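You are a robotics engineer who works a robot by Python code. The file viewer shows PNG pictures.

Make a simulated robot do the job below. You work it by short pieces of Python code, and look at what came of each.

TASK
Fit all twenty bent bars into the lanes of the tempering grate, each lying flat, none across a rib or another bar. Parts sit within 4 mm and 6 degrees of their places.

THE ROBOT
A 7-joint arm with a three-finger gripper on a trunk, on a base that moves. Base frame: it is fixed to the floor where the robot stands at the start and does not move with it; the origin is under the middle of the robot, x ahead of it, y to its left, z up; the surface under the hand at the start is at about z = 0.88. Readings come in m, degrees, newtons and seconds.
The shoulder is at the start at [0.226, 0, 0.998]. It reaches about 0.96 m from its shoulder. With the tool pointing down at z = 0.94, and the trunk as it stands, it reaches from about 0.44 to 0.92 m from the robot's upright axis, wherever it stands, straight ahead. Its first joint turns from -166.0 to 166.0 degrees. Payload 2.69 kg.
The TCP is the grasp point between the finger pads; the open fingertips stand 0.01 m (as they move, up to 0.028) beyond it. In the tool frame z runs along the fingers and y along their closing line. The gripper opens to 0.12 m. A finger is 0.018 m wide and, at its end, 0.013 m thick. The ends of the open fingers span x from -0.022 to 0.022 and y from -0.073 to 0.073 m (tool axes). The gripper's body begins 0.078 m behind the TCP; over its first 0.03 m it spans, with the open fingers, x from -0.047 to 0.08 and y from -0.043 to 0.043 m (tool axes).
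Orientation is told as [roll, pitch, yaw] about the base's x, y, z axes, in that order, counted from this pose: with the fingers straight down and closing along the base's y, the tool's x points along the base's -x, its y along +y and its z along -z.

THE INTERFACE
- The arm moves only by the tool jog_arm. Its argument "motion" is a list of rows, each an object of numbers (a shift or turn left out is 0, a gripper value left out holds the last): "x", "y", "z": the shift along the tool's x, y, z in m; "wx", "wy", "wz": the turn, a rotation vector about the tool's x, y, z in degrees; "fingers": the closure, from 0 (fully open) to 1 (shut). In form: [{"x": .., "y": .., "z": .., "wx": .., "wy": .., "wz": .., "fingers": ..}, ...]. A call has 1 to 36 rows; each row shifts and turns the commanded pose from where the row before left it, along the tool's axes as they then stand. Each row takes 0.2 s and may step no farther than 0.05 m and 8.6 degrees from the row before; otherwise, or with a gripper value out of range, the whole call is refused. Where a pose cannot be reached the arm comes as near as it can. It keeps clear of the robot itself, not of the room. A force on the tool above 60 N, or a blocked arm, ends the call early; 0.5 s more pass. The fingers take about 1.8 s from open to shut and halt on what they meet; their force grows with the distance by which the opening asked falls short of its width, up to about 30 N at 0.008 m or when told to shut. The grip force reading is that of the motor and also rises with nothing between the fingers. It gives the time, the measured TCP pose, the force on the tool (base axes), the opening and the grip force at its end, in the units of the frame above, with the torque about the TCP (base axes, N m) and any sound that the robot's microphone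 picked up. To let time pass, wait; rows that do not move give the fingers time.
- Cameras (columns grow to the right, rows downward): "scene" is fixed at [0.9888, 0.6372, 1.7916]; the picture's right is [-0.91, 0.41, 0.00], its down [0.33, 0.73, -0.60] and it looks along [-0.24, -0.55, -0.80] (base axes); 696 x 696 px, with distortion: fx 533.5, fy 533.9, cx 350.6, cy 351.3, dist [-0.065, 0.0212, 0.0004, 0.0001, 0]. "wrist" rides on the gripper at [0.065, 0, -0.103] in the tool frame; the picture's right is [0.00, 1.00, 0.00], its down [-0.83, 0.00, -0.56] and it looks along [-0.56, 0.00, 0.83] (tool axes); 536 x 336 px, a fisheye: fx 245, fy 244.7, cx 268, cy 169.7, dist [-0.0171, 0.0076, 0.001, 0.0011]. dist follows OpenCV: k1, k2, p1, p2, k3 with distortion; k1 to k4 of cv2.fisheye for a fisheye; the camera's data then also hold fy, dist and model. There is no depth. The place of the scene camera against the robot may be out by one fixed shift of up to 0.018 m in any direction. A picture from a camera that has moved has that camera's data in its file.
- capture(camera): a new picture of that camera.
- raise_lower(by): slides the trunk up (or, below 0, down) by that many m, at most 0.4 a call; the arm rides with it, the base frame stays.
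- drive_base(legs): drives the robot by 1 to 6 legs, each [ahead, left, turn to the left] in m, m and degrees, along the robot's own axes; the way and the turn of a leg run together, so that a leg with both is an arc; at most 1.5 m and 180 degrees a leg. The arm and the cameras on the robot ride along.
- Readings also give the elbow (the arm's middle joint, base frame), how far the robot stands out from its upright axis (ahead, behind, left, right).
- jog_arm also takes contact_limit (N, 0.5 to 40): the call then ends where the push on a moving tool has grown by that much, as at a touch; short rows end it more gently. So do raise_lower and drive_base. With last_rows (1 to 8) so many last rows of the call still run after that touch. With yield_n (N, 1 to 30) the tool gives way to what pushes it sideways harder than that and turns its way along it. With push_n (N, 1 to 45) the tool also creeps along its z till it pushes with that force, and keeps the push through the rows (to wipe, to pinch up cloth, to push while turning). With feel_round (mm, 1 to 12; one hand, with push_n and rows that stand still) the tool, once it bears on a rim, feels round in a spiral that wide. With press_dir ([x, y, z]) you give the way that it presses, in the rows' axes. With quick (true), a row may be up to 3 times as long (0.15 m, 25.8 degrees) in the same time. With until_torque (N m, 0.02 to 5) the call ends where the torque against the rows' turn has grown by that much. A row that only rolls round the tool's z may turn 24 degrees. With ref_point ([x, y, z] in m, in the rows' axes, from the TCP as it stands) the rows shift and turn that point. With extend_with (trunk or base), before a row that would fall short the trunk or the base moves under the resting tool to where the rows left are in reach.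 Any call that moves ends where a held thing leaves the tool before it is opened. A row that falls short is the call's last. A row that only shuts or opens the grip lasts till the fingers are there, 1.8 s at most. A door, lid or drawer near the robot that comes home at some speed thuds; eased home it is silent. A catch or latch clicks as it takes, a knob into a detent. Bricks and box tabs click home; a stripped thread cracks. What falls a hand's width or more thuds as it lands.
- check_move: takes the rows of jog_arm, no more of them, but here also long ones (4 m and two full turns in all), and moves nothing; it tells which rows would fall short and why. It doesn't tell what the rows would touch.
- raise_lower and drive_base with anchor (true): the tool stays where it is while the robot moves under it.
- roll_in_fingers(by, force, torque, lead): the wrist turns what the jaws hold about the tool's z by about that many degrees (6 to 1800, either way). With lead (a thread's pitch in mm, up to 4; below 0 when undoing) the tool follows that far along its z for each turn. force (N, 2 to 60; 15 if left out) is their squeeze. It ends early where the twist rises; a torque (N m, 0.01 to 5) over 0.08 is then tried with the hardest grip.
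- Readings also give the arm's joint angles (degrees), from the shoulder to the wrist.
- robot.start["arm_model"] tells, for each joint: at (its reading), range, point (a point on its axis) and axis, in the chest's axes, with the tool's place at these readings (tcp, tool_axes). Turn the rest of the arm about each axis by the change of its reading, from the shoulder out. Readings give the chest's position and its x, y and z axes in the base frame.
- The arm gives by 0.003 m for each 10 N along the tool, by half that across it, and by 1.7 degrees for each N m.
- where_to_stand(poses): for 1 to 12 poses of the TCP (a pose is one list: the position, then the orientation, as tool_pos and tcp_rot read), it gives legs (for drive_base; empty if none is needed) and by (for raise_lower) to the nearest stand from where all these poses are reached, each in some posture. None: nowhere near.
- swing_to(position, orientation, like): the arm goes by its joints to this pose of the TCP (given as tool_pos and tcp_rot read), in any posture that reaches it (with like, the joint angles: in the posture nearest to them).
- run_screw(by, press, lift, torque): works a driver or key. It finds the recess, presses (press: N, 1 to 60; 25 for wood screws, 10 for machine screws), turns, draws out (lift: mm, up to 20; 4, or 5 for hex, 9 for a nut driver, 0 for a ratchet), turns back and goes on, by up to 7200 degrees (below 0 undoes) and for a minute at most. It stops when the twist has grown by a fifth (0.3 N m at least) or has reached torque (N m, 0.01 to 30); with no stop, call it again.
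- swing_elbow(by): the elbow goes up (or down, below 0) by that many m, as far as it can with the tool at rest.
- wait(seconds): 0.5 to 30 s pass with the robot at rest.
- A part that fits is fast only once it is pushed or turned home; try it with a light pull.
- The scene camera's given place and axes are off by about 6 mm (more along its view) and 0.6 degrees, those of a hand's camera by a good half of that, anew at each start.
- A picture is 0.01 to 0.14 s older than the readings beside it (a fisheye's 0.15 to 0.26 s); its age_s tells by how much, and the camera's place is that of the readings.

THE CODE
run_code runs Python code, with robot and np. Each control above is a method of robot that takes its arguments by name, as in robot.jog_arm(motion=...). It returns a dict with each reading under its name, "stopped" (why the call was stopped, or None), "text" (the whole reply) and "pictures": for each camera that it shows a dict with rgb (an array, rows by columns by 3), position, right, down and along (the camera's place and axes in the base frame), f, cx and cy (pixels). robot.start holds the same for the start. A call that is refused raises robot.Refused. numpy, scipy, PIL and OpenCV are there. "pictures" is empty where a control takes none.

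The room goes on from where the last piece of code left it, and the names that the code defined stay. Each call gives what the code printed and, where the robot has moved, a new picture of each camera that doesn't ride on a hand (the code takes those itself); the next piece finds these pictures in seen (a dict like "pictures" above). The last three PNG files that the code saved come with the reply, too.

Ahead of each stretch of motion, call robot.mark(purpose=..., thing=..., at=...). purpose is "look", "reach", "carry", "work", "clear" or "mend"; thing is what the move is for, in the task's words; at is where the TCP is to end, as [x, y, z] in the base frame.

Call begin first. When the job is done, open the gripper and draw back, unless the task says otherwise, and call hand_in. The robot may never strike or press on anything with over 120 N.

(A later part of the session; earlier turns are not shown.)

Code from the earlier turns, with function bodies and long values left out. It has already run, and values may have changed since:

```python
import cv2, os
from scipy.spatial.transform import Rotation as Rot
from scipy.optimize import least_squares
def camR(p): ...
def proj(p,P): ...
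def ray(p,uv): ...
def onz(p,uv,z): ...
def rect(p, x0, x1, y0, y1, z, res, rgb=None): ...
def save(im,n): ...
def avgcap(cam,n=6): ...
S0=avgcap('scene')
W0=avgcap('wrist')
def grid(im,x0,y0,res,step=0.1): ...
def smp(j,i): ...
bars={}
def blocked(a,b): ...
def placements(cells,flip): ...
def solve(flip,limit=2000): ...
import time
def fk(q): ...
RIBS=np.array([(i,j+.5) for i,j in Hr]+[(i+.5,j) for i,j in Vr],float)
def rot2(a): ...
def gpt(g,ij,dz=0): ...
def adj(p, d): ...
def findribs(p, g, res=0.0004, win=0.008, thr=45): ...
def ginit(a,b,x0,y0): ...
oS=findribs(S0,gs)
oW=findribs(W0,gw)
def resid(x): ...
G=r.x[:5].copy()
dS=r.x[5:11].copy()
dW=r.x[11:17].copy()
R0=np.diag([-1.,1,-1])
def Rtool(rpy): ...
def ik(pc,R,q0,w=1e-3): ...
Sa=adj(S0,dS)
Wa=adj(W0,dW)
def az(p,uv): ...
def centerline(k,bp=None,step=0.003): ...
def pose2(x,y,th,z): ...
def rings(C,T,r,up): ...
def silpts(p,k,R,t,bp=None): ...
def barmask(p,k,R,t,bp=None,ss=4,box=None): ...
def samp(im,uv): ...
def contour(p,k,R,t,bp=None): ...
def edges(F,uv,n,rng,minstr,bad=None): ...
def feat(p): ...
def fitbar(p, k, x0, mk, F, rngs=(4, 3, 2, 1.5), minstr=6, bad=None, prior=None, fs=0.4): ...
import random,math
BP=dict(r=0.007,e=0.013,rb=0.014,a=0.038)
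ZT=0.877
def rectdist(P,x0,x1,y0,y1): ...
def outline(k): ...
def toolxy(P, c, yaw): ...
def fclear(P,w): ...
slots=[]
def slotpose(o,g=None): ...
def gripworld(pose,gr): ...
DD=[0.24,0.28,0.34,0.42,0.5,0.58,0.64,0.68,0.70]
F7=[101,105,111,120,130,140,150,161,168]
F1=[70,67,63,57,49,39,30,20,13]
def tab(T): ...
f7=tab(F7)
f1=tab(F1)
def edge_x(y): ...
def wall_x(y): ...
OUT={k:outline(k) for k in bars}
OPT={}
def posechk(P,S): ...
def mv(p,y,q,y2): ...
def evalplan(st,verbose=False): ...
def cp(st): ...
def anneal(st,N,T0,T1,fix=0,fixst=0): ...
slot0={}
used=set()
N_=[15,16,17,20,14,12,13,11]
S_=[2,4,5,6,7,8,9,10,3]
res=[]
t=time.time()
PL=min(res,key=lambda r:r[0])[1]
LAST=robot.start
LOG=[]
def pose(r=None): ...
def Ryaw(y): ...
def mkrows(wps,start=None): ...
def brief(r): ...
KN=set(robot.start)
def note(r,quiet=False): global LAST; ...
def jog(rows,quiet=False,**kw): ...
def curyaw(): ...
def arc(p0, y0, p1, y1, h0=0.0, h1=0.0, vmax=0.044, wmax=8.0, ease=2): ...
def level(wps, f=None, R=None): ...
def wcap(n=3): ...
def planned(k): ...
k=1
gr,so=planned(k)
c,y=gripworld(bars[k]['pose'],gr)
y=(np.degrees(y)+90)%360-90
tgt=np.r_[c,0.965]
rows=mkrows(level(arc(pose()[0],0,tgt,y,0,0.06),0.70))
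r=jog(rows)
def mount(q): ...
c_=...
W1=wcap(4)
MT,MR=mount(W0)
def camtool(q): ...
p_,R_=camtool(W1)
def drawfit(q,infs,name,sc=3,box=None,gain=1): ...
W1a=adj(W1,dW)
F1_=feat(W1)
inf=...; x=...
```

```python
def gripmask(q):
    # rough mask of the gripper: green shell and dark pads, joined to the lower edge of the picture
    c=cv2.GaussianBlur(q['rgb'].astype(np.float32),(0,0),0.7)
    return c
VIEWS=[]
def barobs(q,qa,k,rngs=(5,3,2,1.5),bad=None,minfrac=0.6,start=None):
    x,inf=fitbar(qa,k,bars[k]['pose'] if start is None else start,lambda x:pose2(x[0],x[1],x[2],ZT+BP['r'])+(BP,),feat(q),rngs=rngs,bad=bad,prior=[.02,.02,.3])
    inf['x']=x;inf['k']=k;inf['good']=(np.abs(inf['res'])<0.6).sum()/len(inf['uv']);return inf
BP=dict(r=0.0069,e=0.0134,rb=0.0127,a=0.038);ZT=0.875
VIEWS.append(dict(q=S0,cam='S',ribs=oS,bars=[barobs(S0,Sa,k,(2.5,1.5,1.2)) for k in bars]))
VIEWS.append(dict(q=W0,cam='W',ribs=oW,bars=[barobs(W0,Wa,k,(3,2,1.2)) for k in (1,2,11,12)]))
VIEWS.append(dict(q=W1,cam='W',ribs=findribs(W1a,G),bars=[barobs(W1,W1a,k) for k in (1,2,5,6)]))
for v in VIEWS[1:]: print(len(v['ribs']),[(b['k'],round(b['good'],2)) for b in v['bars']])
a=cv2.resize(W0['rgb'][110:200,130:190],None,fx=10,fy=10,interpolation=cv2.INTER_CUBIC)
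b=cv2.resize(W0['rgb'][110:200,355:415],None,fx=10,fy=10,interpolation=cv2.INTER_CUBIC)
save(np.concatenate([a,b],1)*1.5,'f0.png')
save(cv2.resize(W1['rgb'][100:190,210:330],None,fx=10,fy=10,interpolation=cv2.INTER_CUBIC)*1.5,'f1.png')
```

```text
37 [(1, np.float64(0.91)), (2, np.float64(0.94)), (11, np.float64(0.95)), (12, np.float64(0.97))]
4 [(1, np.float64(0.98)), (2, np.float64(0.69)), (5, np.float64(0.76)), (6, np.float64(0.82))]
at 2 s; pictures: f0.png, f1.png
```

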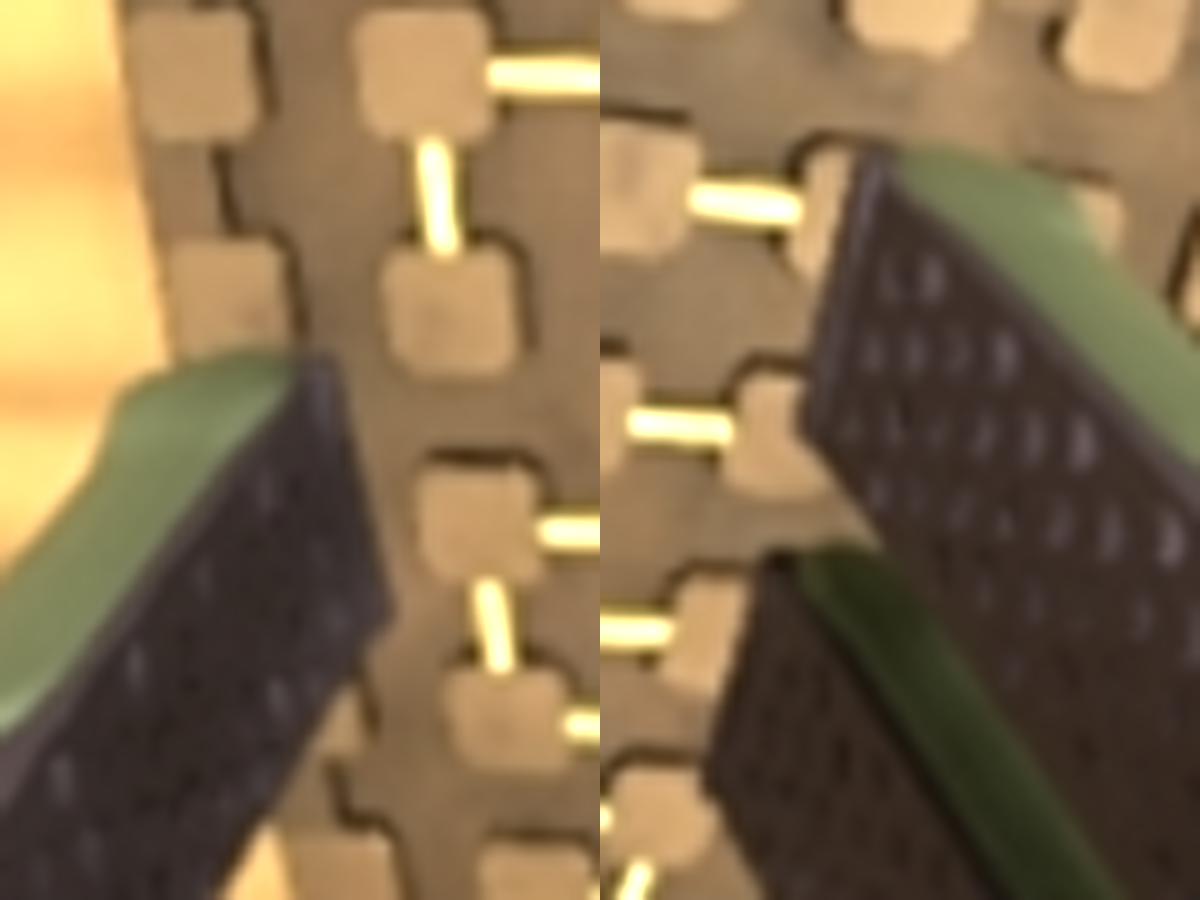

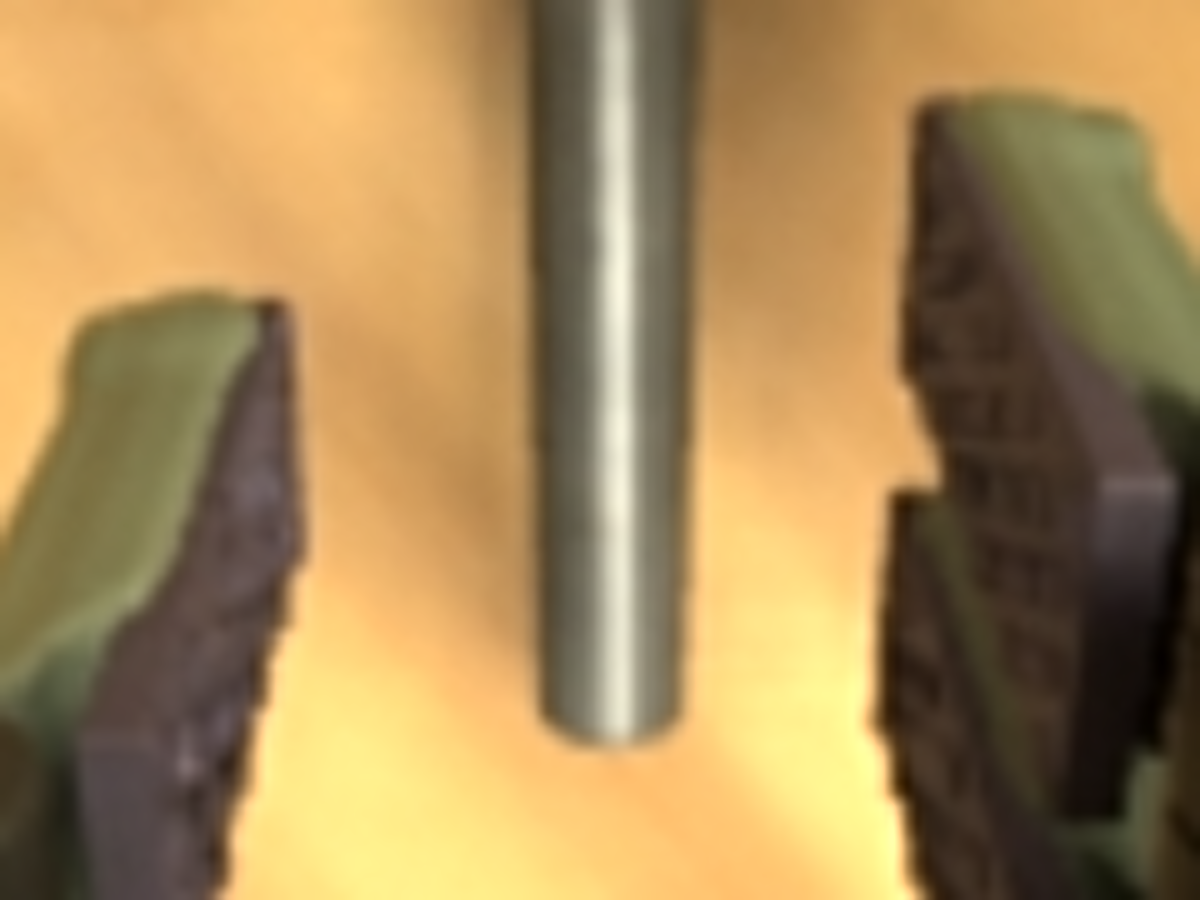

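```python
def px(x0,y0,a,b): return (x0+a/10-.5,y0+b/10-.5)
FP0=[((.009,-.06),px(130,110,335,352)),((-.009,-.06),px(130,110,394,615)),((.022,.06),px(355,110,258,146)),((.004,.06),px(355,110,203,430)),((-.004,.06),px(355,110,164,550)),((-.022,.06),px(355,110,101,780))]
FP1=[((.009,-.018),px(210,100,292,298)),((-.009,-.018),px(210,100,307,555)),((.022,.018),px(210,100,915,97)),((.004,.018),px(210,100,901,375)),((-.004,.018),px(210,100,888,490)),((-.022,.018),px(210,100,871,725))]
MCAM=dict(W0);MCAM['position']=np.array([0.065,0,-0.103]);MCAM['right'],MCAM['down'],MCAM['along']=MR
MCAM['position']=MT.copy()
def BA(views,freebars,show=True):
    global G,dS,dW,ZT,BP,TIP
    nb=len(freebars);nv=len(views)
    x0=np.r_[G,dS,dW,ZT,BP['r'],BP['e'],BP['rb'],TIP,np.concatenate([bars[k]['pose'] for k in freebars]),np.zeros(6*nv)]
    def f(x):
        g=x[:5];ds=x[5:11];dw=x[11:17];zt=x[17];bp=dict(r=x[18],e=x[19],rb=x[20],a=g[4]);tip=x[21:24]
        bpz=x[24:24+3*nb].reshape(-1,3);dv=x[24+3*nb:].reshape(-1,6);r=[]
        for v,d in zip(views,dv):
            q=adj(v['q'],ds) if v['cam']=='S' else adj(v['q'],dw+d)
            if v['ribs']: r.append((proj(q,gpt(g,RIBS[[o[0] for o in v['ribs']]]))-[o[1] for o in v['ribs']]).ravel()/0.3)
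            for b in v['bars']:
                ps=bpz[freebars.index(b['k'])]
                r.append(((proj(q,silpts(q,b['k'],*pose2(*ps,zt+bp['r']),bp)[b['idx']])-b['E'])*b['n']).sum(1)/(1.2 if v['cam']=='S' else 0.9))
        m=adj(MCAM,dw)
        for FP,z in ((FP0,tip[0]),(FP1,tip[1])):
            r.append((proj(m,[(a[0],a[1]+np.sign(a[1])*tip[2],z) for a,_ in FP])-[u for _,u in FP]).ravel()/0.5)
        pr=[ds[:3]/0.011,ds[3:]/np.radians(0.45),dw[:3]/0.0025,dw[3:]/np.radians(0.25),[(tip[0]-0.01)/0.0007,tip[2]/0.0005],(dv[:,:3]/0.0005).ravel(),(dv[:,3:]/np.radians(0.08)).ravel()]
        return np.concatenate(r+pr)
    r=least_squares(f,x0,x_scale=0.001,loss='soft_l1',f_scale=1.5,max_nfev=12)
    x=r.x;sd=np.sqrt(np.diag(np.linalg.inv(r.jac.T@r.jac)))
    G=x[:5].copy();dS=x[5:11].copy();dW=x[11:17].copy();ZT=x[17];BP=dict(r=x[18],e=x[19],rb=x[20],a=x[4]);TIP=x[21:24].copy()
    for k,ps in zip(freebars,x[24:24+3*nb].reshape(-1,3)): bars[k]['pose']=ps.copy()
    if show:
        np.set_printoptions(precision=5)
        for nme,a,b in (('G',0,5),('dS',5,11),('dW',11,17),('ZT r e rb',17,21),('tip',21,24)): print(nme,x[a:b],sd[a:b])
        print('dv',x[24+3*nb:].reshape(-1,6));print('rms',r.fun.std());np.set_printoptions(precision=4)
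    return r
TIP=np.array([0.01,0.027,0]);t=time.time()
r=BA(VIEWS,list(bars));print(time.time()-t,adj(MCAM,dW)['position'])
m=adj(MCAM,dW)
for FP,z in ((FP0,TIP[0]),(FP1,TIP[1])): print((proj(m,[(a[0],a[1]+np.sign(a[1])*TIP[2],z) for a,_ in FP])-[u for _,u in FP]).round(2).T)
```

```text
G [ 0.57597 -0.24783  0.88864 -0.06555  0.03808] [0.00051 0.00051 0.00109 0.00208 0.00011]
dS [-0.00048  0.01184  0.00778 -0.00321 -0.00847 -0.00363] [0.00256 0.00174 0.00341 0.00116 0.00181 0.00182]
dW [-0.00107 -0.0023  -0.00395 -0.00127  0.00082  0.0018 ] [0.00033 0.00047 0.00077 0.00175 0.00201 0.00155]
ZT r e rb [0.87695 0.00702 0.01286 0.0133 ] [0.00109 0.00004 0.00014 0.00037]
tip [0.01005 0.02792 0.00019] [0.00069 0.0008  0.00017]
dv [[-0.      -0.       0.      -0.       0.      -0.     ]
 [ 0.00008  0.00003  0.00017  0.00201  0.00229 -0.00289]
 [ 0.00004 -0.00004 -0.00021 -0.00239 -0.00153  0.00302]]
rms 0.2755442271787039
34.267622232437134 [ 0.069  -0.0012 -0.1046]
[[-0.34  0.12  0.06 -0.89  0.08 -0.15]
 [-0.08  0.03 -0.04  0.05 -0.28  0.67]]
[[ 0.05  0.15  0.26 -0.18  0.29  0.11]
 [-0.08  0.22 -0.29 -0.17 -0.13  0.26]]
at 2 s; pictures: none, as the robot has not moved
```

```python
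r=note(robot.wait(seconds=0.5))
q=robot.capture(camera='wrist')['pictures']['wrist'];p_,R_=camtool(q);print(p_,Rot.from_matrix(R_@R0).as_euler('xyz',degrees=True))
def fkbase(r):
    p,R,_,_=fk(np.array(r['joint angles']));C=np.array(r['chest axes']).T
    return np.array(r['chest position'])+p,Rot.from_matrix(R@R0).as_euler('xyz',degrees=True)
for l in [robot.start]+LOG: print(fkbase(l),l['tool_pos'],l['chest position'],l['robot x, y, heading'])
print(bars[1]['pose'],gripworld(bars[1]['pose'],gr))
```

```text
t3.0 pos [0.5843, -0.3793, 0.9666] rot [0.0, 0.0, 51.2] F [0.6, 0.2, -0.7] T [0.01, -0.01, 0.0] open 0.0361 gf 0.0 q [-1.8, 112.2, 81.6, 89.7, 67.6, 97.8, 37.7] elb [0.5596, -0.024, 1.1408] trunk 0.038 stop=None
   extra {'mean force': [0.16, 0.26, 0.25]}
[ 0.5827 -0.3805  0.9666] [-0.0192  0.1154 51.398 ]
(array([ 0.5678, -0.0743,  1.0952]), array([-0.0249,  0.0384, -0.0266])) [0.5673, -0.0761, 1.095] [0.1259, 0.0016, 0.998] [-0.0032, 0.0019, -0.1]
(array([ 0.584 , -0.3786,  0.966 ]), array([ 0.0695, -0.0297, 51.3095])) [0.5843, -0.3794, 0.9663] [0.1259, 0.0016, 0.9983] [-0.0032, 0.0019, -0.1]
(array([ 0.5839, -0.3786,  0.9665]), array([-0.0386,  0.082 , 51.1801])) [0.5843, -0.3793, 0.9666] [0.1259, 0.0016, 0.9983] [-0.0032, 0.0019, -0.1]
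[ 0.5922 -0.4288  2.4708] (array([ 0.5811, -0.3816]), np.float64(0.8999768194718274))
at 3 s; pictures: scene
```

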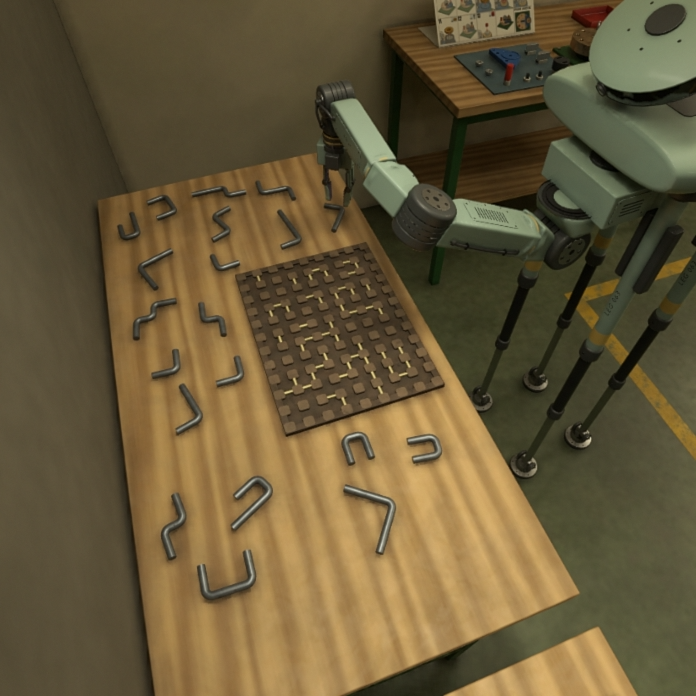

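```python
def withpose(q,p,R):
    q=dict(q);q['position']=p+R@MT;q['right'],q['down'],q['along']=MR@R.T;return q
def wcap(n=3):
    q=avgcap('wrist',n);q['tool']=pose();q['opening']=LAST['opening'];q['raw']=camtool(q)
    return withpose(q,*pose())
def near(y,ref): return (y-ref+180)%360-180+ref
def descend(p1,y1,prof,f=None):
    # sideways correction and levelling in the upper part, then straight down
    p0,R0_=pose();R1=Ryaw(y1);rv=Rot.from_matrix(R1@R0_.T).as_rotvec();w=[]
    for sz,sh in prof:
        p=p0+(p1-p0)*[sh,sh,sz];w.append((p,Rot.from_rotvec(rv*sh).as_matrix()@R0_,f))
    return w
PROF=[(0.3,0.55),(0.65,0.95),(0.9,1),(1,1)]
GRIPH=0.0035
W1=withpose(W1,*pose());W1['tool']=pose()
inf=barobs(W1,adj(W1,dW),1,(3,2,1.5));print(inf['x'],inf['good'])
c,y=gripworld(inf['x'],gr);y=near(np.degrees(y),curyaw());tgt=np.r_[c,ZT+0.028+GRIPH];print(tgt,y)
rows=mkrows(descend(tgt,y,PROF))+[dict(fingers=0.96)]
robot.mark(purpose='reach',thing='bent bar',at=[float(a) for a in tgt])
r=jog(rows)
W2=wcap();print(W2['raw'][0])
save(cv2.resize(W2['rgb'],None,fx=3,fy=3,interpolation=cv2.INTER_CUBIC),'w.png')
```

```text
[ 0.5928 -0.4275  2.4727] 0.9224137931034483
[ 0.5816 -0.3804  0.9084] 51.67615065346213
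t5.0 pos [0.5817, -0.3816, 0.9072] rot [-0.1, 0.0, 51.7] F [-1.0, 1.2, 2.4] T [0.01, 0.0, -0.03] open 0.0142 gf 26.9 q [-2.5, 108.2, 85.5, 94.4, 71.4, 92.9, 35.2] elb [0.5684, -0.0208, 1.1138] trunk 0.038 stop=None
   extra {"joints allow a turn about the tool's z of": [140.0, -210.0]}
[ 0.5821 -0.3796  0.9076]
at 5 s; pictures: scene, w.png
```

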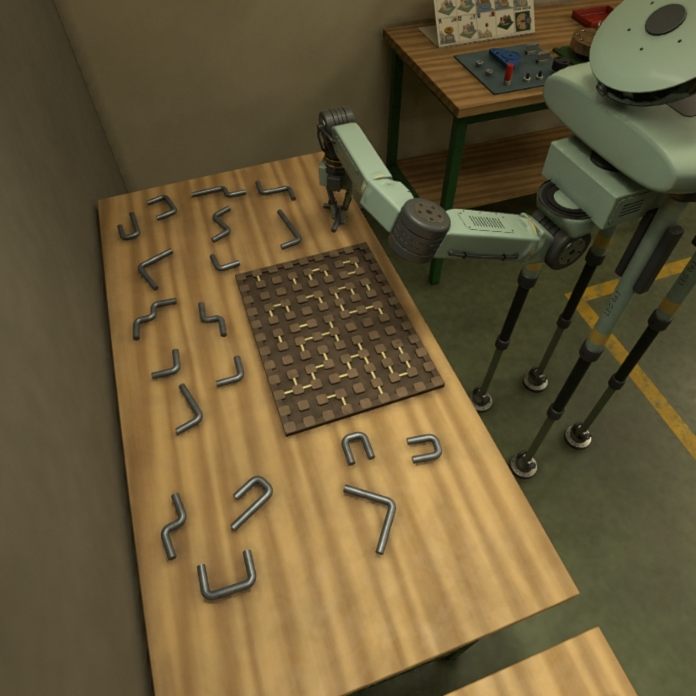

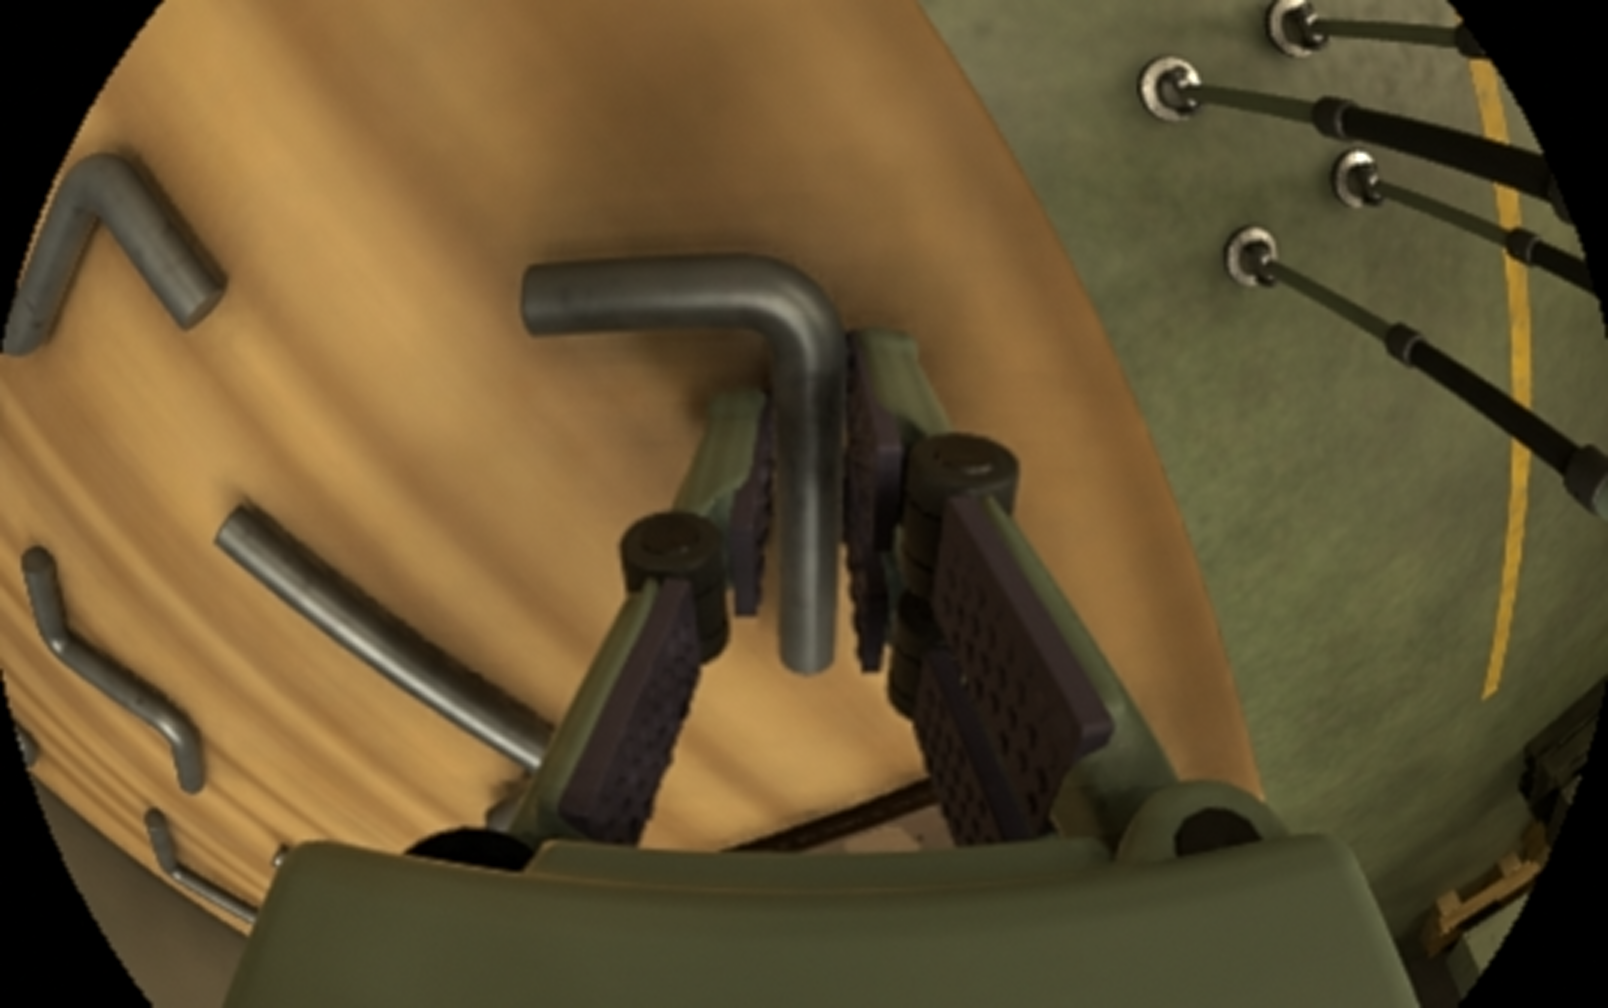

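```python
def wcap(n=3,pred=None):
    global EST
    q=avgcap('wrist',n);q['opening']=LAST['opening']
    p1,R1=pose(LAST);p2,R2=camtool(q);ps=[p1,p2];Rs=[R1,R2];w=[1,1]
    if pred is not None and np.linalg.norm(pred[0]-(p1+p2)/2)<0.0025: ps.append(pred[0]);Rs.append(pred[1]);w.append(1.2)
    p=np.average(ps,0,w);R=Rot.from_matrix(Rs).mean(w).as_matrix();q['tool']=(p,R);q['raw']=(p1,p2);EST=(p,R)
    return withpose(q,p,R)
MT=np.array([0.065,0,-0.1028]);MCAM['position']=MT.copy()
def handcam(q):
    m=adj(MCAM,dW);m['rgb']=q['rgb'];return m
def inhand(gr,h):
    # bar frame in the tool frame; h = shift x,y,z and turn about the grip point
    Rb=R0@Rot.from_euler('z',-gr['yaw']).as_matrix();Rb=Rot.from_rotvec(h[3:6]).as_matrix()@Rb
    return Rb,np.array(h[:3])-Rb@np.r_[gr['c'],0]
def fingerbad(w=0.014):
    m=adj(MCAM,dW);im=np.zeros((336,536),np.uint8)
    def box(x0,x1,y0,y1,z0,z1,dy=0):
        P=np.array([(x,y+(dy if z==z0 else 0),z) for x in np.linspace(x0,x1,3) for y in (y0,y1) for z in (z0,z1)])
        cv2.fillConvexPoly(im,cv2.convexHull(np.round(proj(m,P)).astype(np.int32)),1)
    box(-.009,.009,-w/2-.014,-w/2,-.015,.028);box(-.022,.022,w/2,w/2+.014,-.015,.028)
    box(-.01,.01,-w/2-.021,-w/2-.003,-.028,-.008);box(-.023,.023,w/2+.003,w/2+.021,-.028,-.008)
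    e=(w-0.014)*245/0.09/2
    for poly,s in (([(207,185),(241,190),(243,218),(212,285),(162,285),(180,245)],-1),([(300,160),(340,160),(372,225),(392,260),(420,265),(425,285),(316,285),(295,235)],1)):
        P=np.array(poly,float);P[:,0]+=s*e*np.clip((290-P[:,1])/110,0,1);cv2.fillPoly(im,[np.round(P).astype(np.int32)],1)
    im[279:]=1
    yy,xx=np.mgrid[:336,:536];im[np.hypot(xx-268,yy-169.7)>262]=1
    return cv2.dilate(im,np.ones((5,5),np.uint8))
BAD14=fingerbad()
def fitheld(q,k,gr,h0,prior,rngs=(4,2.5,1.5),F=None,minstr=5):
    h,inf=fitbar(handcam(q),k,h0,lambda h:inhand(gr,h)+(BP,),feat(q) if F is None else F,rngs=rngs,bad=BAD14,prior=prior,minstr=minstr)
    inf['good']=int((np.abs(inf['res'])<0.6).sum());return h,inf
W2=wcap()
h,inf=fitheld(W2,1,gr,[0,0,0.0245,0,0,0],[.005,.002,.003,.002,.002,.02]);print(h[:3]*1000,np.degrees(h[3:]),inf['good'],inf['res'].std())
im=drawfit(W2,[inf],None,3);cs,_=cv2.findContours(cv2.resize(BAD14,None,fx=3,fy=3,interpolation=cv2.INTER_NEAREST),cv2.RETR_LIST,cv2.CHAIN_APPROX_NONE);cv2.drawContours(im,cs,-1,(0,0,255),1);save(im,'w.png')
print('bar centre z',EST[0][2]-h[2],'table',EST[0][2]-h[2]-0.007)
HELD=h.copy()
```

```text
[ 0.9987 -0.715  23.3301] [-0.0231 -1.1158 -0.6097] 62 0.49584948848619836
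bar centre z 0.8839816329902717 table 0.8769816329902717
at 5 s; pictures: w.png
```

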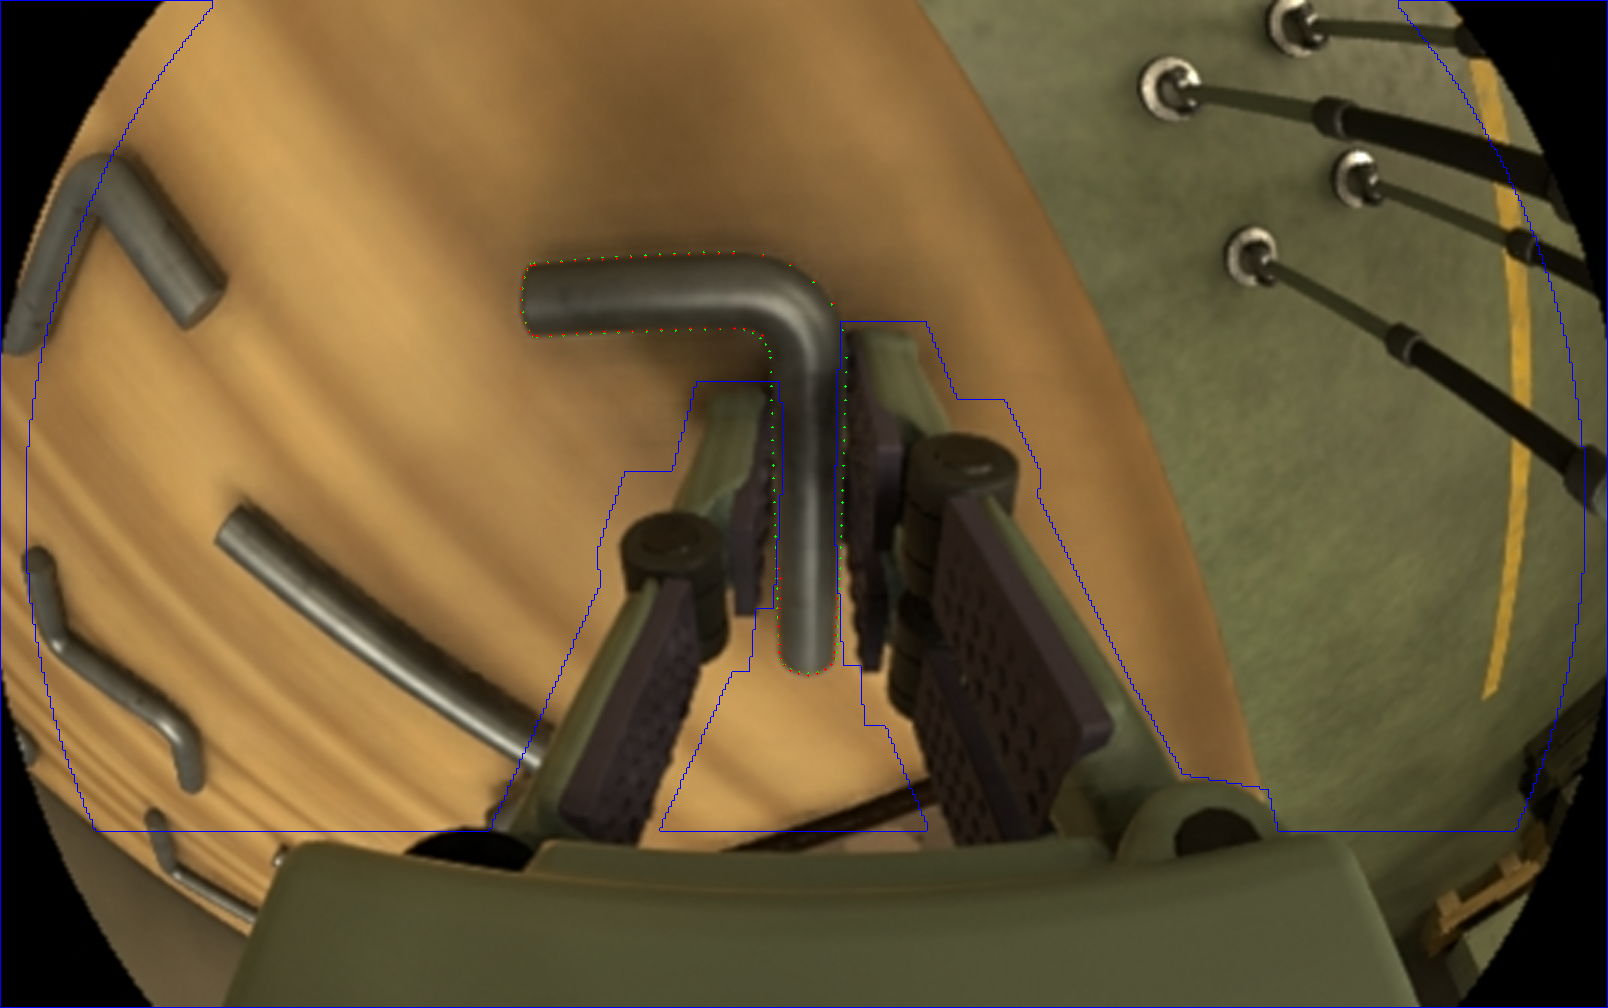

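```python
def placepose(k,gr,so,h,g=None):
    # level tool pose that puts the held bar over its lanes (least squares over the bar's length)
    sp=slotpose(so,g);C=centerline(k)[0];Rb,tb=inhand(gr,h)
    A=((C@Rb.T+tb)@R0.T)[:,:2];B=C[:,:2]@rot2(sp[2]).T+sp[:2]
    a=A-A.mean(0);b=B-B.mean(0);th=np.arctan2((a[:,0]*b[:,1]-a[:,1]*b[:,0]).sum(),(a*b).sum())
    return B.mean(0)-rot2(th)@A.mean(0),np.degrees(th)
def shoulder():
    return np.array(LAST['chest position'])+0.1*np.array(LAST['chest axes'][0])
def wrapyaw(c,y):
    S=shoulder();hd=LAST['robot x, y, heading'][2]
    d=np.hypot(*(c-S[:2]));a=np.degrees(np.arctan2(c[1]-S[1],c[0]-S[0]))
    j7=(f7(d)+a-y+180)%360-180;return f7(d)+a-j7,j7
def yawnow():
    p=EST[0];y=Rot.from_matrix(EST[1]@R0).as_euler('xyz',degrees=True)[2]
    S=shoulder();d=np.hypot(*(p[:2]-S[:2]));a=np.degrees(np.arctan2(p[1]-S[1],p[0]-S[0]))
    return near(y,f7(d)+a-LAST['joint angles'][6])
def level(wps,f=None):
    y0=yawnow();lean=Rot.from_matrix(EST[1]@Ryaw(y0).T).as_rotvec();n=len(wps)
    return [(p,Rot.from_rotvec(lean*(1-(i+1)/n)).as_matrix()@Ryaw(y),f) for i,(p,y) in enumerate(wps)]
HOVZ=0.937
def carrypath(k,gr,so,h):
    c,y=placepose(k,gr,so,h);y,j7=wrapyaw(c,y);p0=EST[0];y0=yawnow();up=np.array([0,0,1.])
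    w=[(p0+up*0.008,y0),(p0+up*0.026,y0)]+arc(p0+up*0.026,y0,np.r_[c,HOVZ],y,0.05,0.045)
    return level(w),c,y,j7
wps,c,y,j7=carrypath(1,gr,so,HELD*[1,0,1,0,0,0]);rows=mkrows(wps,EST);print(len(rows),c,y,j7,robot.check_move(motion=rows)['text'])
robot.mark(purpose='carry',thing='bent bar',at=[float(c[0]),float(c[1]),0.915])
r=jog(rows)
W3=wcap(pred=wps[-1]);print(W3['raw'])
save(cv2.resize(W3['rgb'],None,fx=3,fy=3,interpolation=cv2.INTER_CUBIC),'w.png')
```

```text
14 [0.6133 0.0288] 86.24416542425075 34.161152096401196 every row is in reach
t8.3 pos [0.6122, 0.0285, 0.9379] rot [-0.2, 0.0, 86.2] F [-0.2, 0.5, -1.9] T [0.04, 0.0, 0.01] open 0.0142 gf 26.4 q [-67.3, 104.8, 70.4, 119.3, 67.4, 98.8, 37.4] elb [0.3912, 0.306, 1.1029] trunk 0.038 stop=None
   extra {"joints allow a turn about the tool's z of": [140.0, -80.0]}
(array([0.6122, 0.0285, 0.9379]), array([0.6134, 0.029 , 0.935 ]))
at 8 s; pictures: scene, w.png
```

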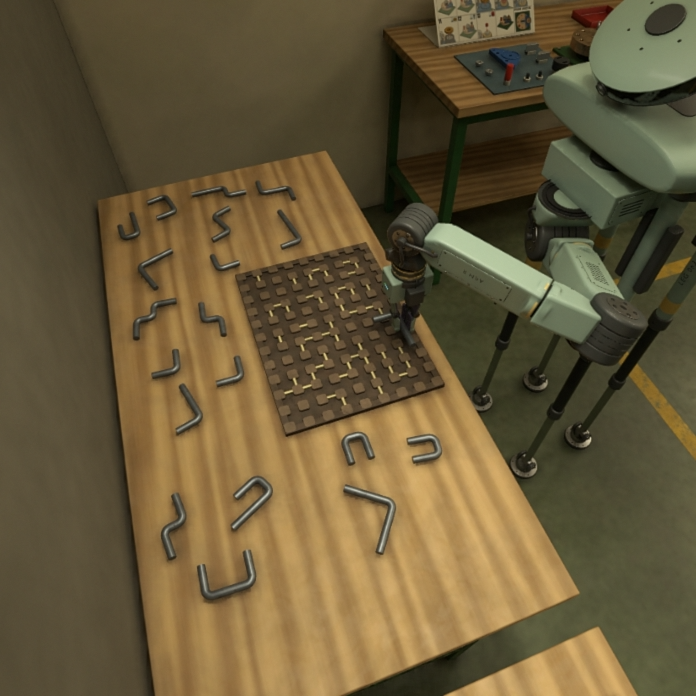

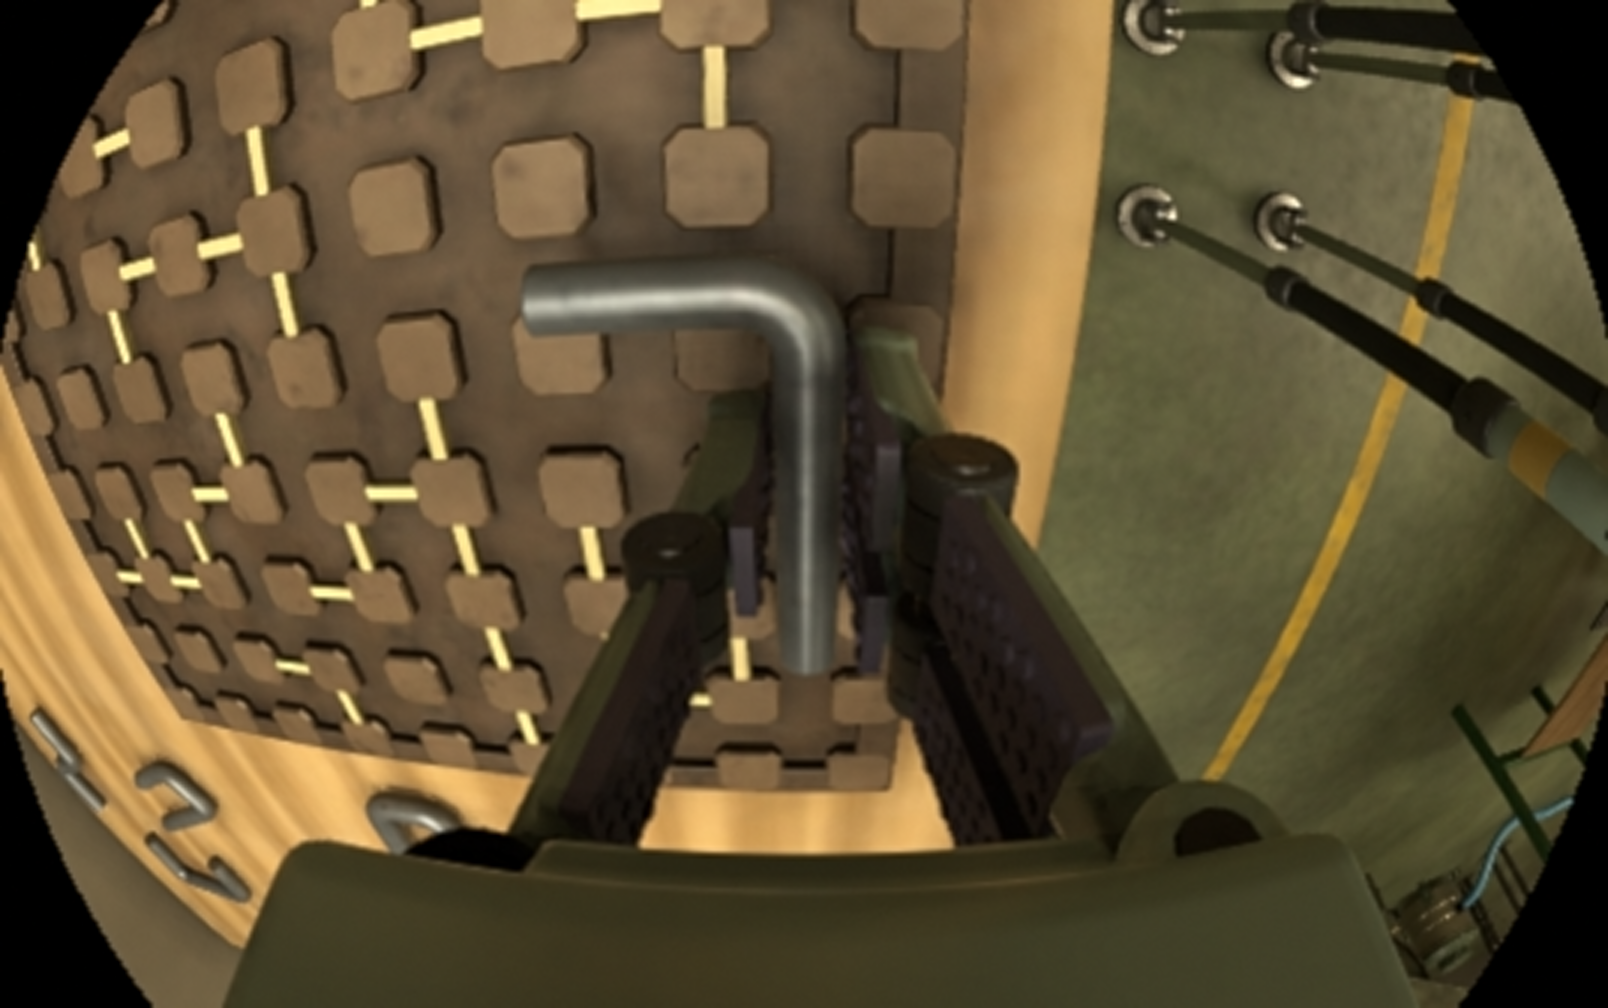

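```python
def gratefit(q,g0=None,dw=None,full=False,bad=None):
    # grate pose as this one picture sees it
    qa=adj(q,dW);g=np.array(G if g0 is None else g0)
    for it in range(2):
        ob=findribs(qa,g)
        if bad is not None: ob=[o for o in ob if not bad[int(round(o[1][1])),int(round(o[1][0]))]]
        if len(ob)<3: return g,ob,None
        ids=[o[0] for o in ob];U=np.array([o[1] for o in ob])
        def f(x):
            return np.r_[(proj(qa,gpt(np.r_[x[:4],G[4]],RIBS[ids]))-U).ravel(),(x[2]-G[2])/0.001*0.3]
        r=least_squares(f,g[:4],x_scale=0.001,loss='cauchy',f_scale=0.5);g=np.r_[r.x,G[4]]
    return g,ob,r.fun[:-1].reshape(-1,2)
g3,ob3,rs=gratefit(W3,bad=BAD14);print(g3,G,len(ob3),rs.std(0));print(np.c_[RIBS[[o[0] for o in ob3]],rs,[o[2:] for o in ob3]])
def grect(qa,g,i0,i1,j0,j1,res=0.0002,dz=0):
    I,J=np.meshgrid(np.arange(i0,i1,res/g[4]),np.arange(j0,j1,res/g[4]),indexing='ij')
    uv=proj(qa,gpt(g,np.stack([I,J],-1),dz)).astype(np.float32)
    return cv2.remap(qa['rgb'],uv[...,0],uv[...,1],cv2.INTER_CUBIC)
im=grect(adj(W3,dW),g3,-0.5,4.5,3.5,10.5,0.0002)*1.4
for i in range(5):
    for j in range(7):
        cy,cx=int((i+.5)*g3[4]/.0002),int((j+.5)*g3[4]/.0002);cv2.rectangle(im,(cx-50,cy-50),(cx+50,cy+50),(0,255,0),1)
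save(im,'g.png')
```

```text
[ 0.5744 -0.2464  0.8905 -0.0707  0.0381] [ 0.576  -0.2478  0.8886 -0.0656  0.0381] 22 [0.2589 0.2014]
[[ 1.      5.5     0.0393  0.4619  0.0168  0.0035]
 [ 2.      8.5     0.1017 -0.0321  0.0171  0.0037]
 [ 3.      7.5    -0.1456  0.1482  0.017   0.004 ]
 [ 3.      8.5     0.1455  0.3577  0.0169  0.0038]
 [ 3.      9.5     0.13   -0.186   0.0173  0.0039]
 [ 3.     10.5     0.1067 -0.38    0.017   0.004 ]
 [ 4.      5.5    -0.6398  0.0646  0.0173  0.004 ]
 [ 4.      6.5    -0.3917  0.1278  0.017   0.0041]
 [ 4.      8.5    -0.1119 -0.044   0.0171  0.0039]
 [ 5.      7.5    -0.1901  0.2247  0.0172  0.0043]
 [ 5.     10.5     0.2157 -0.1874  0.0173  0.0044]
 [ 6.      6.5    -0.4404 -0.1153  0.0168  0.0043]
 [ 6.      8.5    -0.1069 -0.2048  0.017   0.0043]
 [ 7.      8.5    -0.037  -0.0773  0.0168  0.0047]
 [ 3.5     8.      0.169   0.0136  0.0171  0.0035]
 [ 4.5     6.     -0.2692 -0.1605  0.0173  0.0039]
 [ 4.5     9.      0.4455  0.135   0.0172  0.0039]
 [ 5.5     6.     -0.2255 -0.1419  0.0172  0.0039]
 [ 5.5     8.      0.2239  0.0045  0.0171  0.0043]
 [ 5.5    10.      0.2537 -0.1279  0.0162  0.004 ]
 [ 6.5     9.      0.1254 -0.182   0.0172  0.0038]
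 [ 7.5     9.      0.2315 -0.2855  0.0167  0.0041]]
at 8 s; pictures: g.png
```

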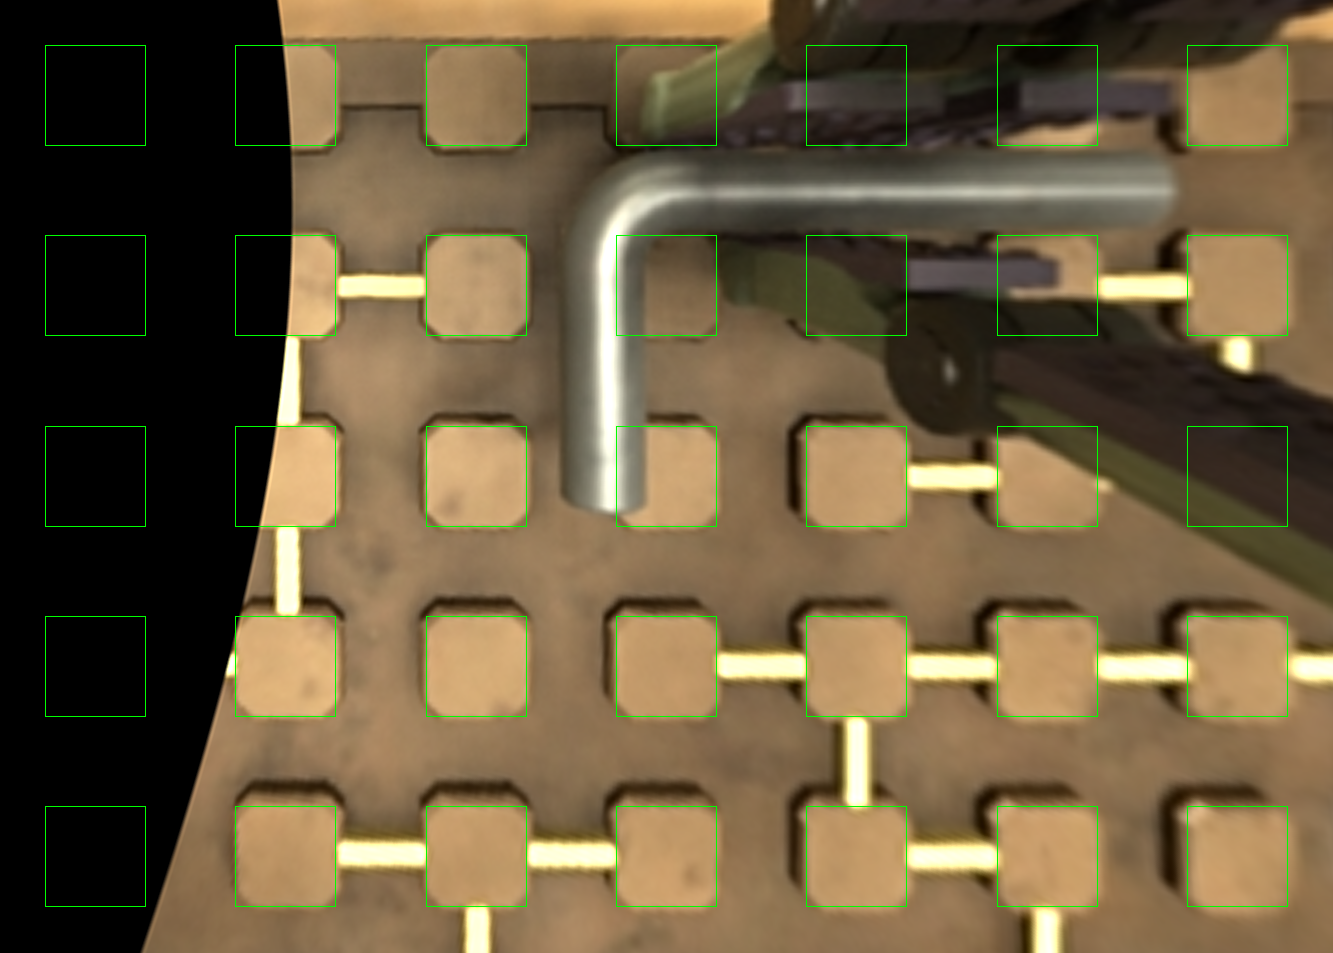

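```python
W0=withpose(W0,*W0['tool']);VIEWS[1]['q']=W0
p1=np.mean([[0.5843,-0.3794,0.9663],[0.5843,-0.3793,0.9666],[0.5836,-0.3808,0.9662],[0.5827,-0.3805,0.9666]],0)
W1=withpose(W1,p1,Rtool([0,0,51.3]));VIEWS[2]['q']=W1
VIEWS.append(dict(q=W3,cam='W',ribs=ob3,bars=[]))
SB=VIEWS[0]['bars'];sub=[1,2,5,6,11,12,16,18];VIEWS[0]['bars']=[b for b in SB if b['k'] in sub]
r=BA(VIEWS,sub);print(adj(MCAM,dW)['position'])
def feat2(q):
    c=cv2.GaussianBlur(q['rgb'].astype(np.float32),(0,0),0.5);return 300*(c[...,0]-c[...,2])/(c.sum(-1)+40)
for q,nm in ((W2,'table'),(W3,'hover')):
  for F,fn in ((feat(q),'lin'),(feat2(q),'ratio')):
    h,inf=fitheld(q,1,gr,[0,0,0.0235,0,0,0],[.005,.002,.003,.01,.01,.02],F=F,minstr=3);print(nm,fn,h[:3]*1000,np.degrees(h[3:]),inf['good'],inf['res'].std().round(2))
drawfit(W3,[inf],'w.png',7,(160,70,310,235))
g3,ob3,rs=gratefit(W3,bad=BAD14);print(g3,rs.std(0))
print(placepose(1,gr,so,h,g3),placepose(1,gr,so,h),EST[0],yawnow())
```

```text
G [ 0.57586 -0.24719  0.88968 -0.06599  0.03801] [0.00045 0.00052 0.00098 0.0016  0.00009]
dS [-0.00111  0.01075  0.00888 -0.00359 -0.00768 -0.00381] [0.00208 0.0016  0.00282 0.0012  0.00165 0.00148]
dW [-0.00137 -0.00209 -0.00385  0.00039  0.00227  0.00087] [0.00025 0.00045 0.00075 0.0015  0.00151 0.00137]
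ZT r e rb [0.8779  0.007   0.01285 0.01309] [0.001   0.00005 0.00016 0.00043]
tip [0.01004 0.02801 0.00024] [0.00069 0.0008  0.00017]
dv [[-0.       0.      -0.      -0.       0.      -0.     ]
 [ 0.0003   0.00023  0.00003  0.00056  0.00143 -0.00171]
 [ 0.00026  0.00001 -0.00032 -0.0045  -0.00176  0.0042 ]
 [-0.00013 -0.00047  0.00013  0.00329  0.00122 -0.00136]]
rms 0.3469302992238006
[ 0.0689 -0.0014 -0.1048]
table lin [ 0.5814  0.0515 23.7075] [ 0.9499 -1.1334  0.0715] 60 0.75
table ratio [-2.8063  0.1596 32.0707] [-3.8116 -6.2301 -1.1881] 48 0.5
hover lin [ 1.1458 -0.4814 22.5438] [ 0.238  -0.2912 -0.3598] 53 0.46
hover ratio [-3.7196 -0.5138 32.7272] [-0.0727 -7.646   0.2506] 54 0.61
[ 0.575  -0.2461  0.8905 -0.0691  0.038 ] [0.2146 0.1914]
(array([0.6124, 0.0254]), np.float64(86.15673797898286)) (array([0.6124, 0.0244]), np.float64(86.33414110499521)) [0.613  0.0288 0.9367] 86.22653761987553
at 8 s; pictures: w.png
```

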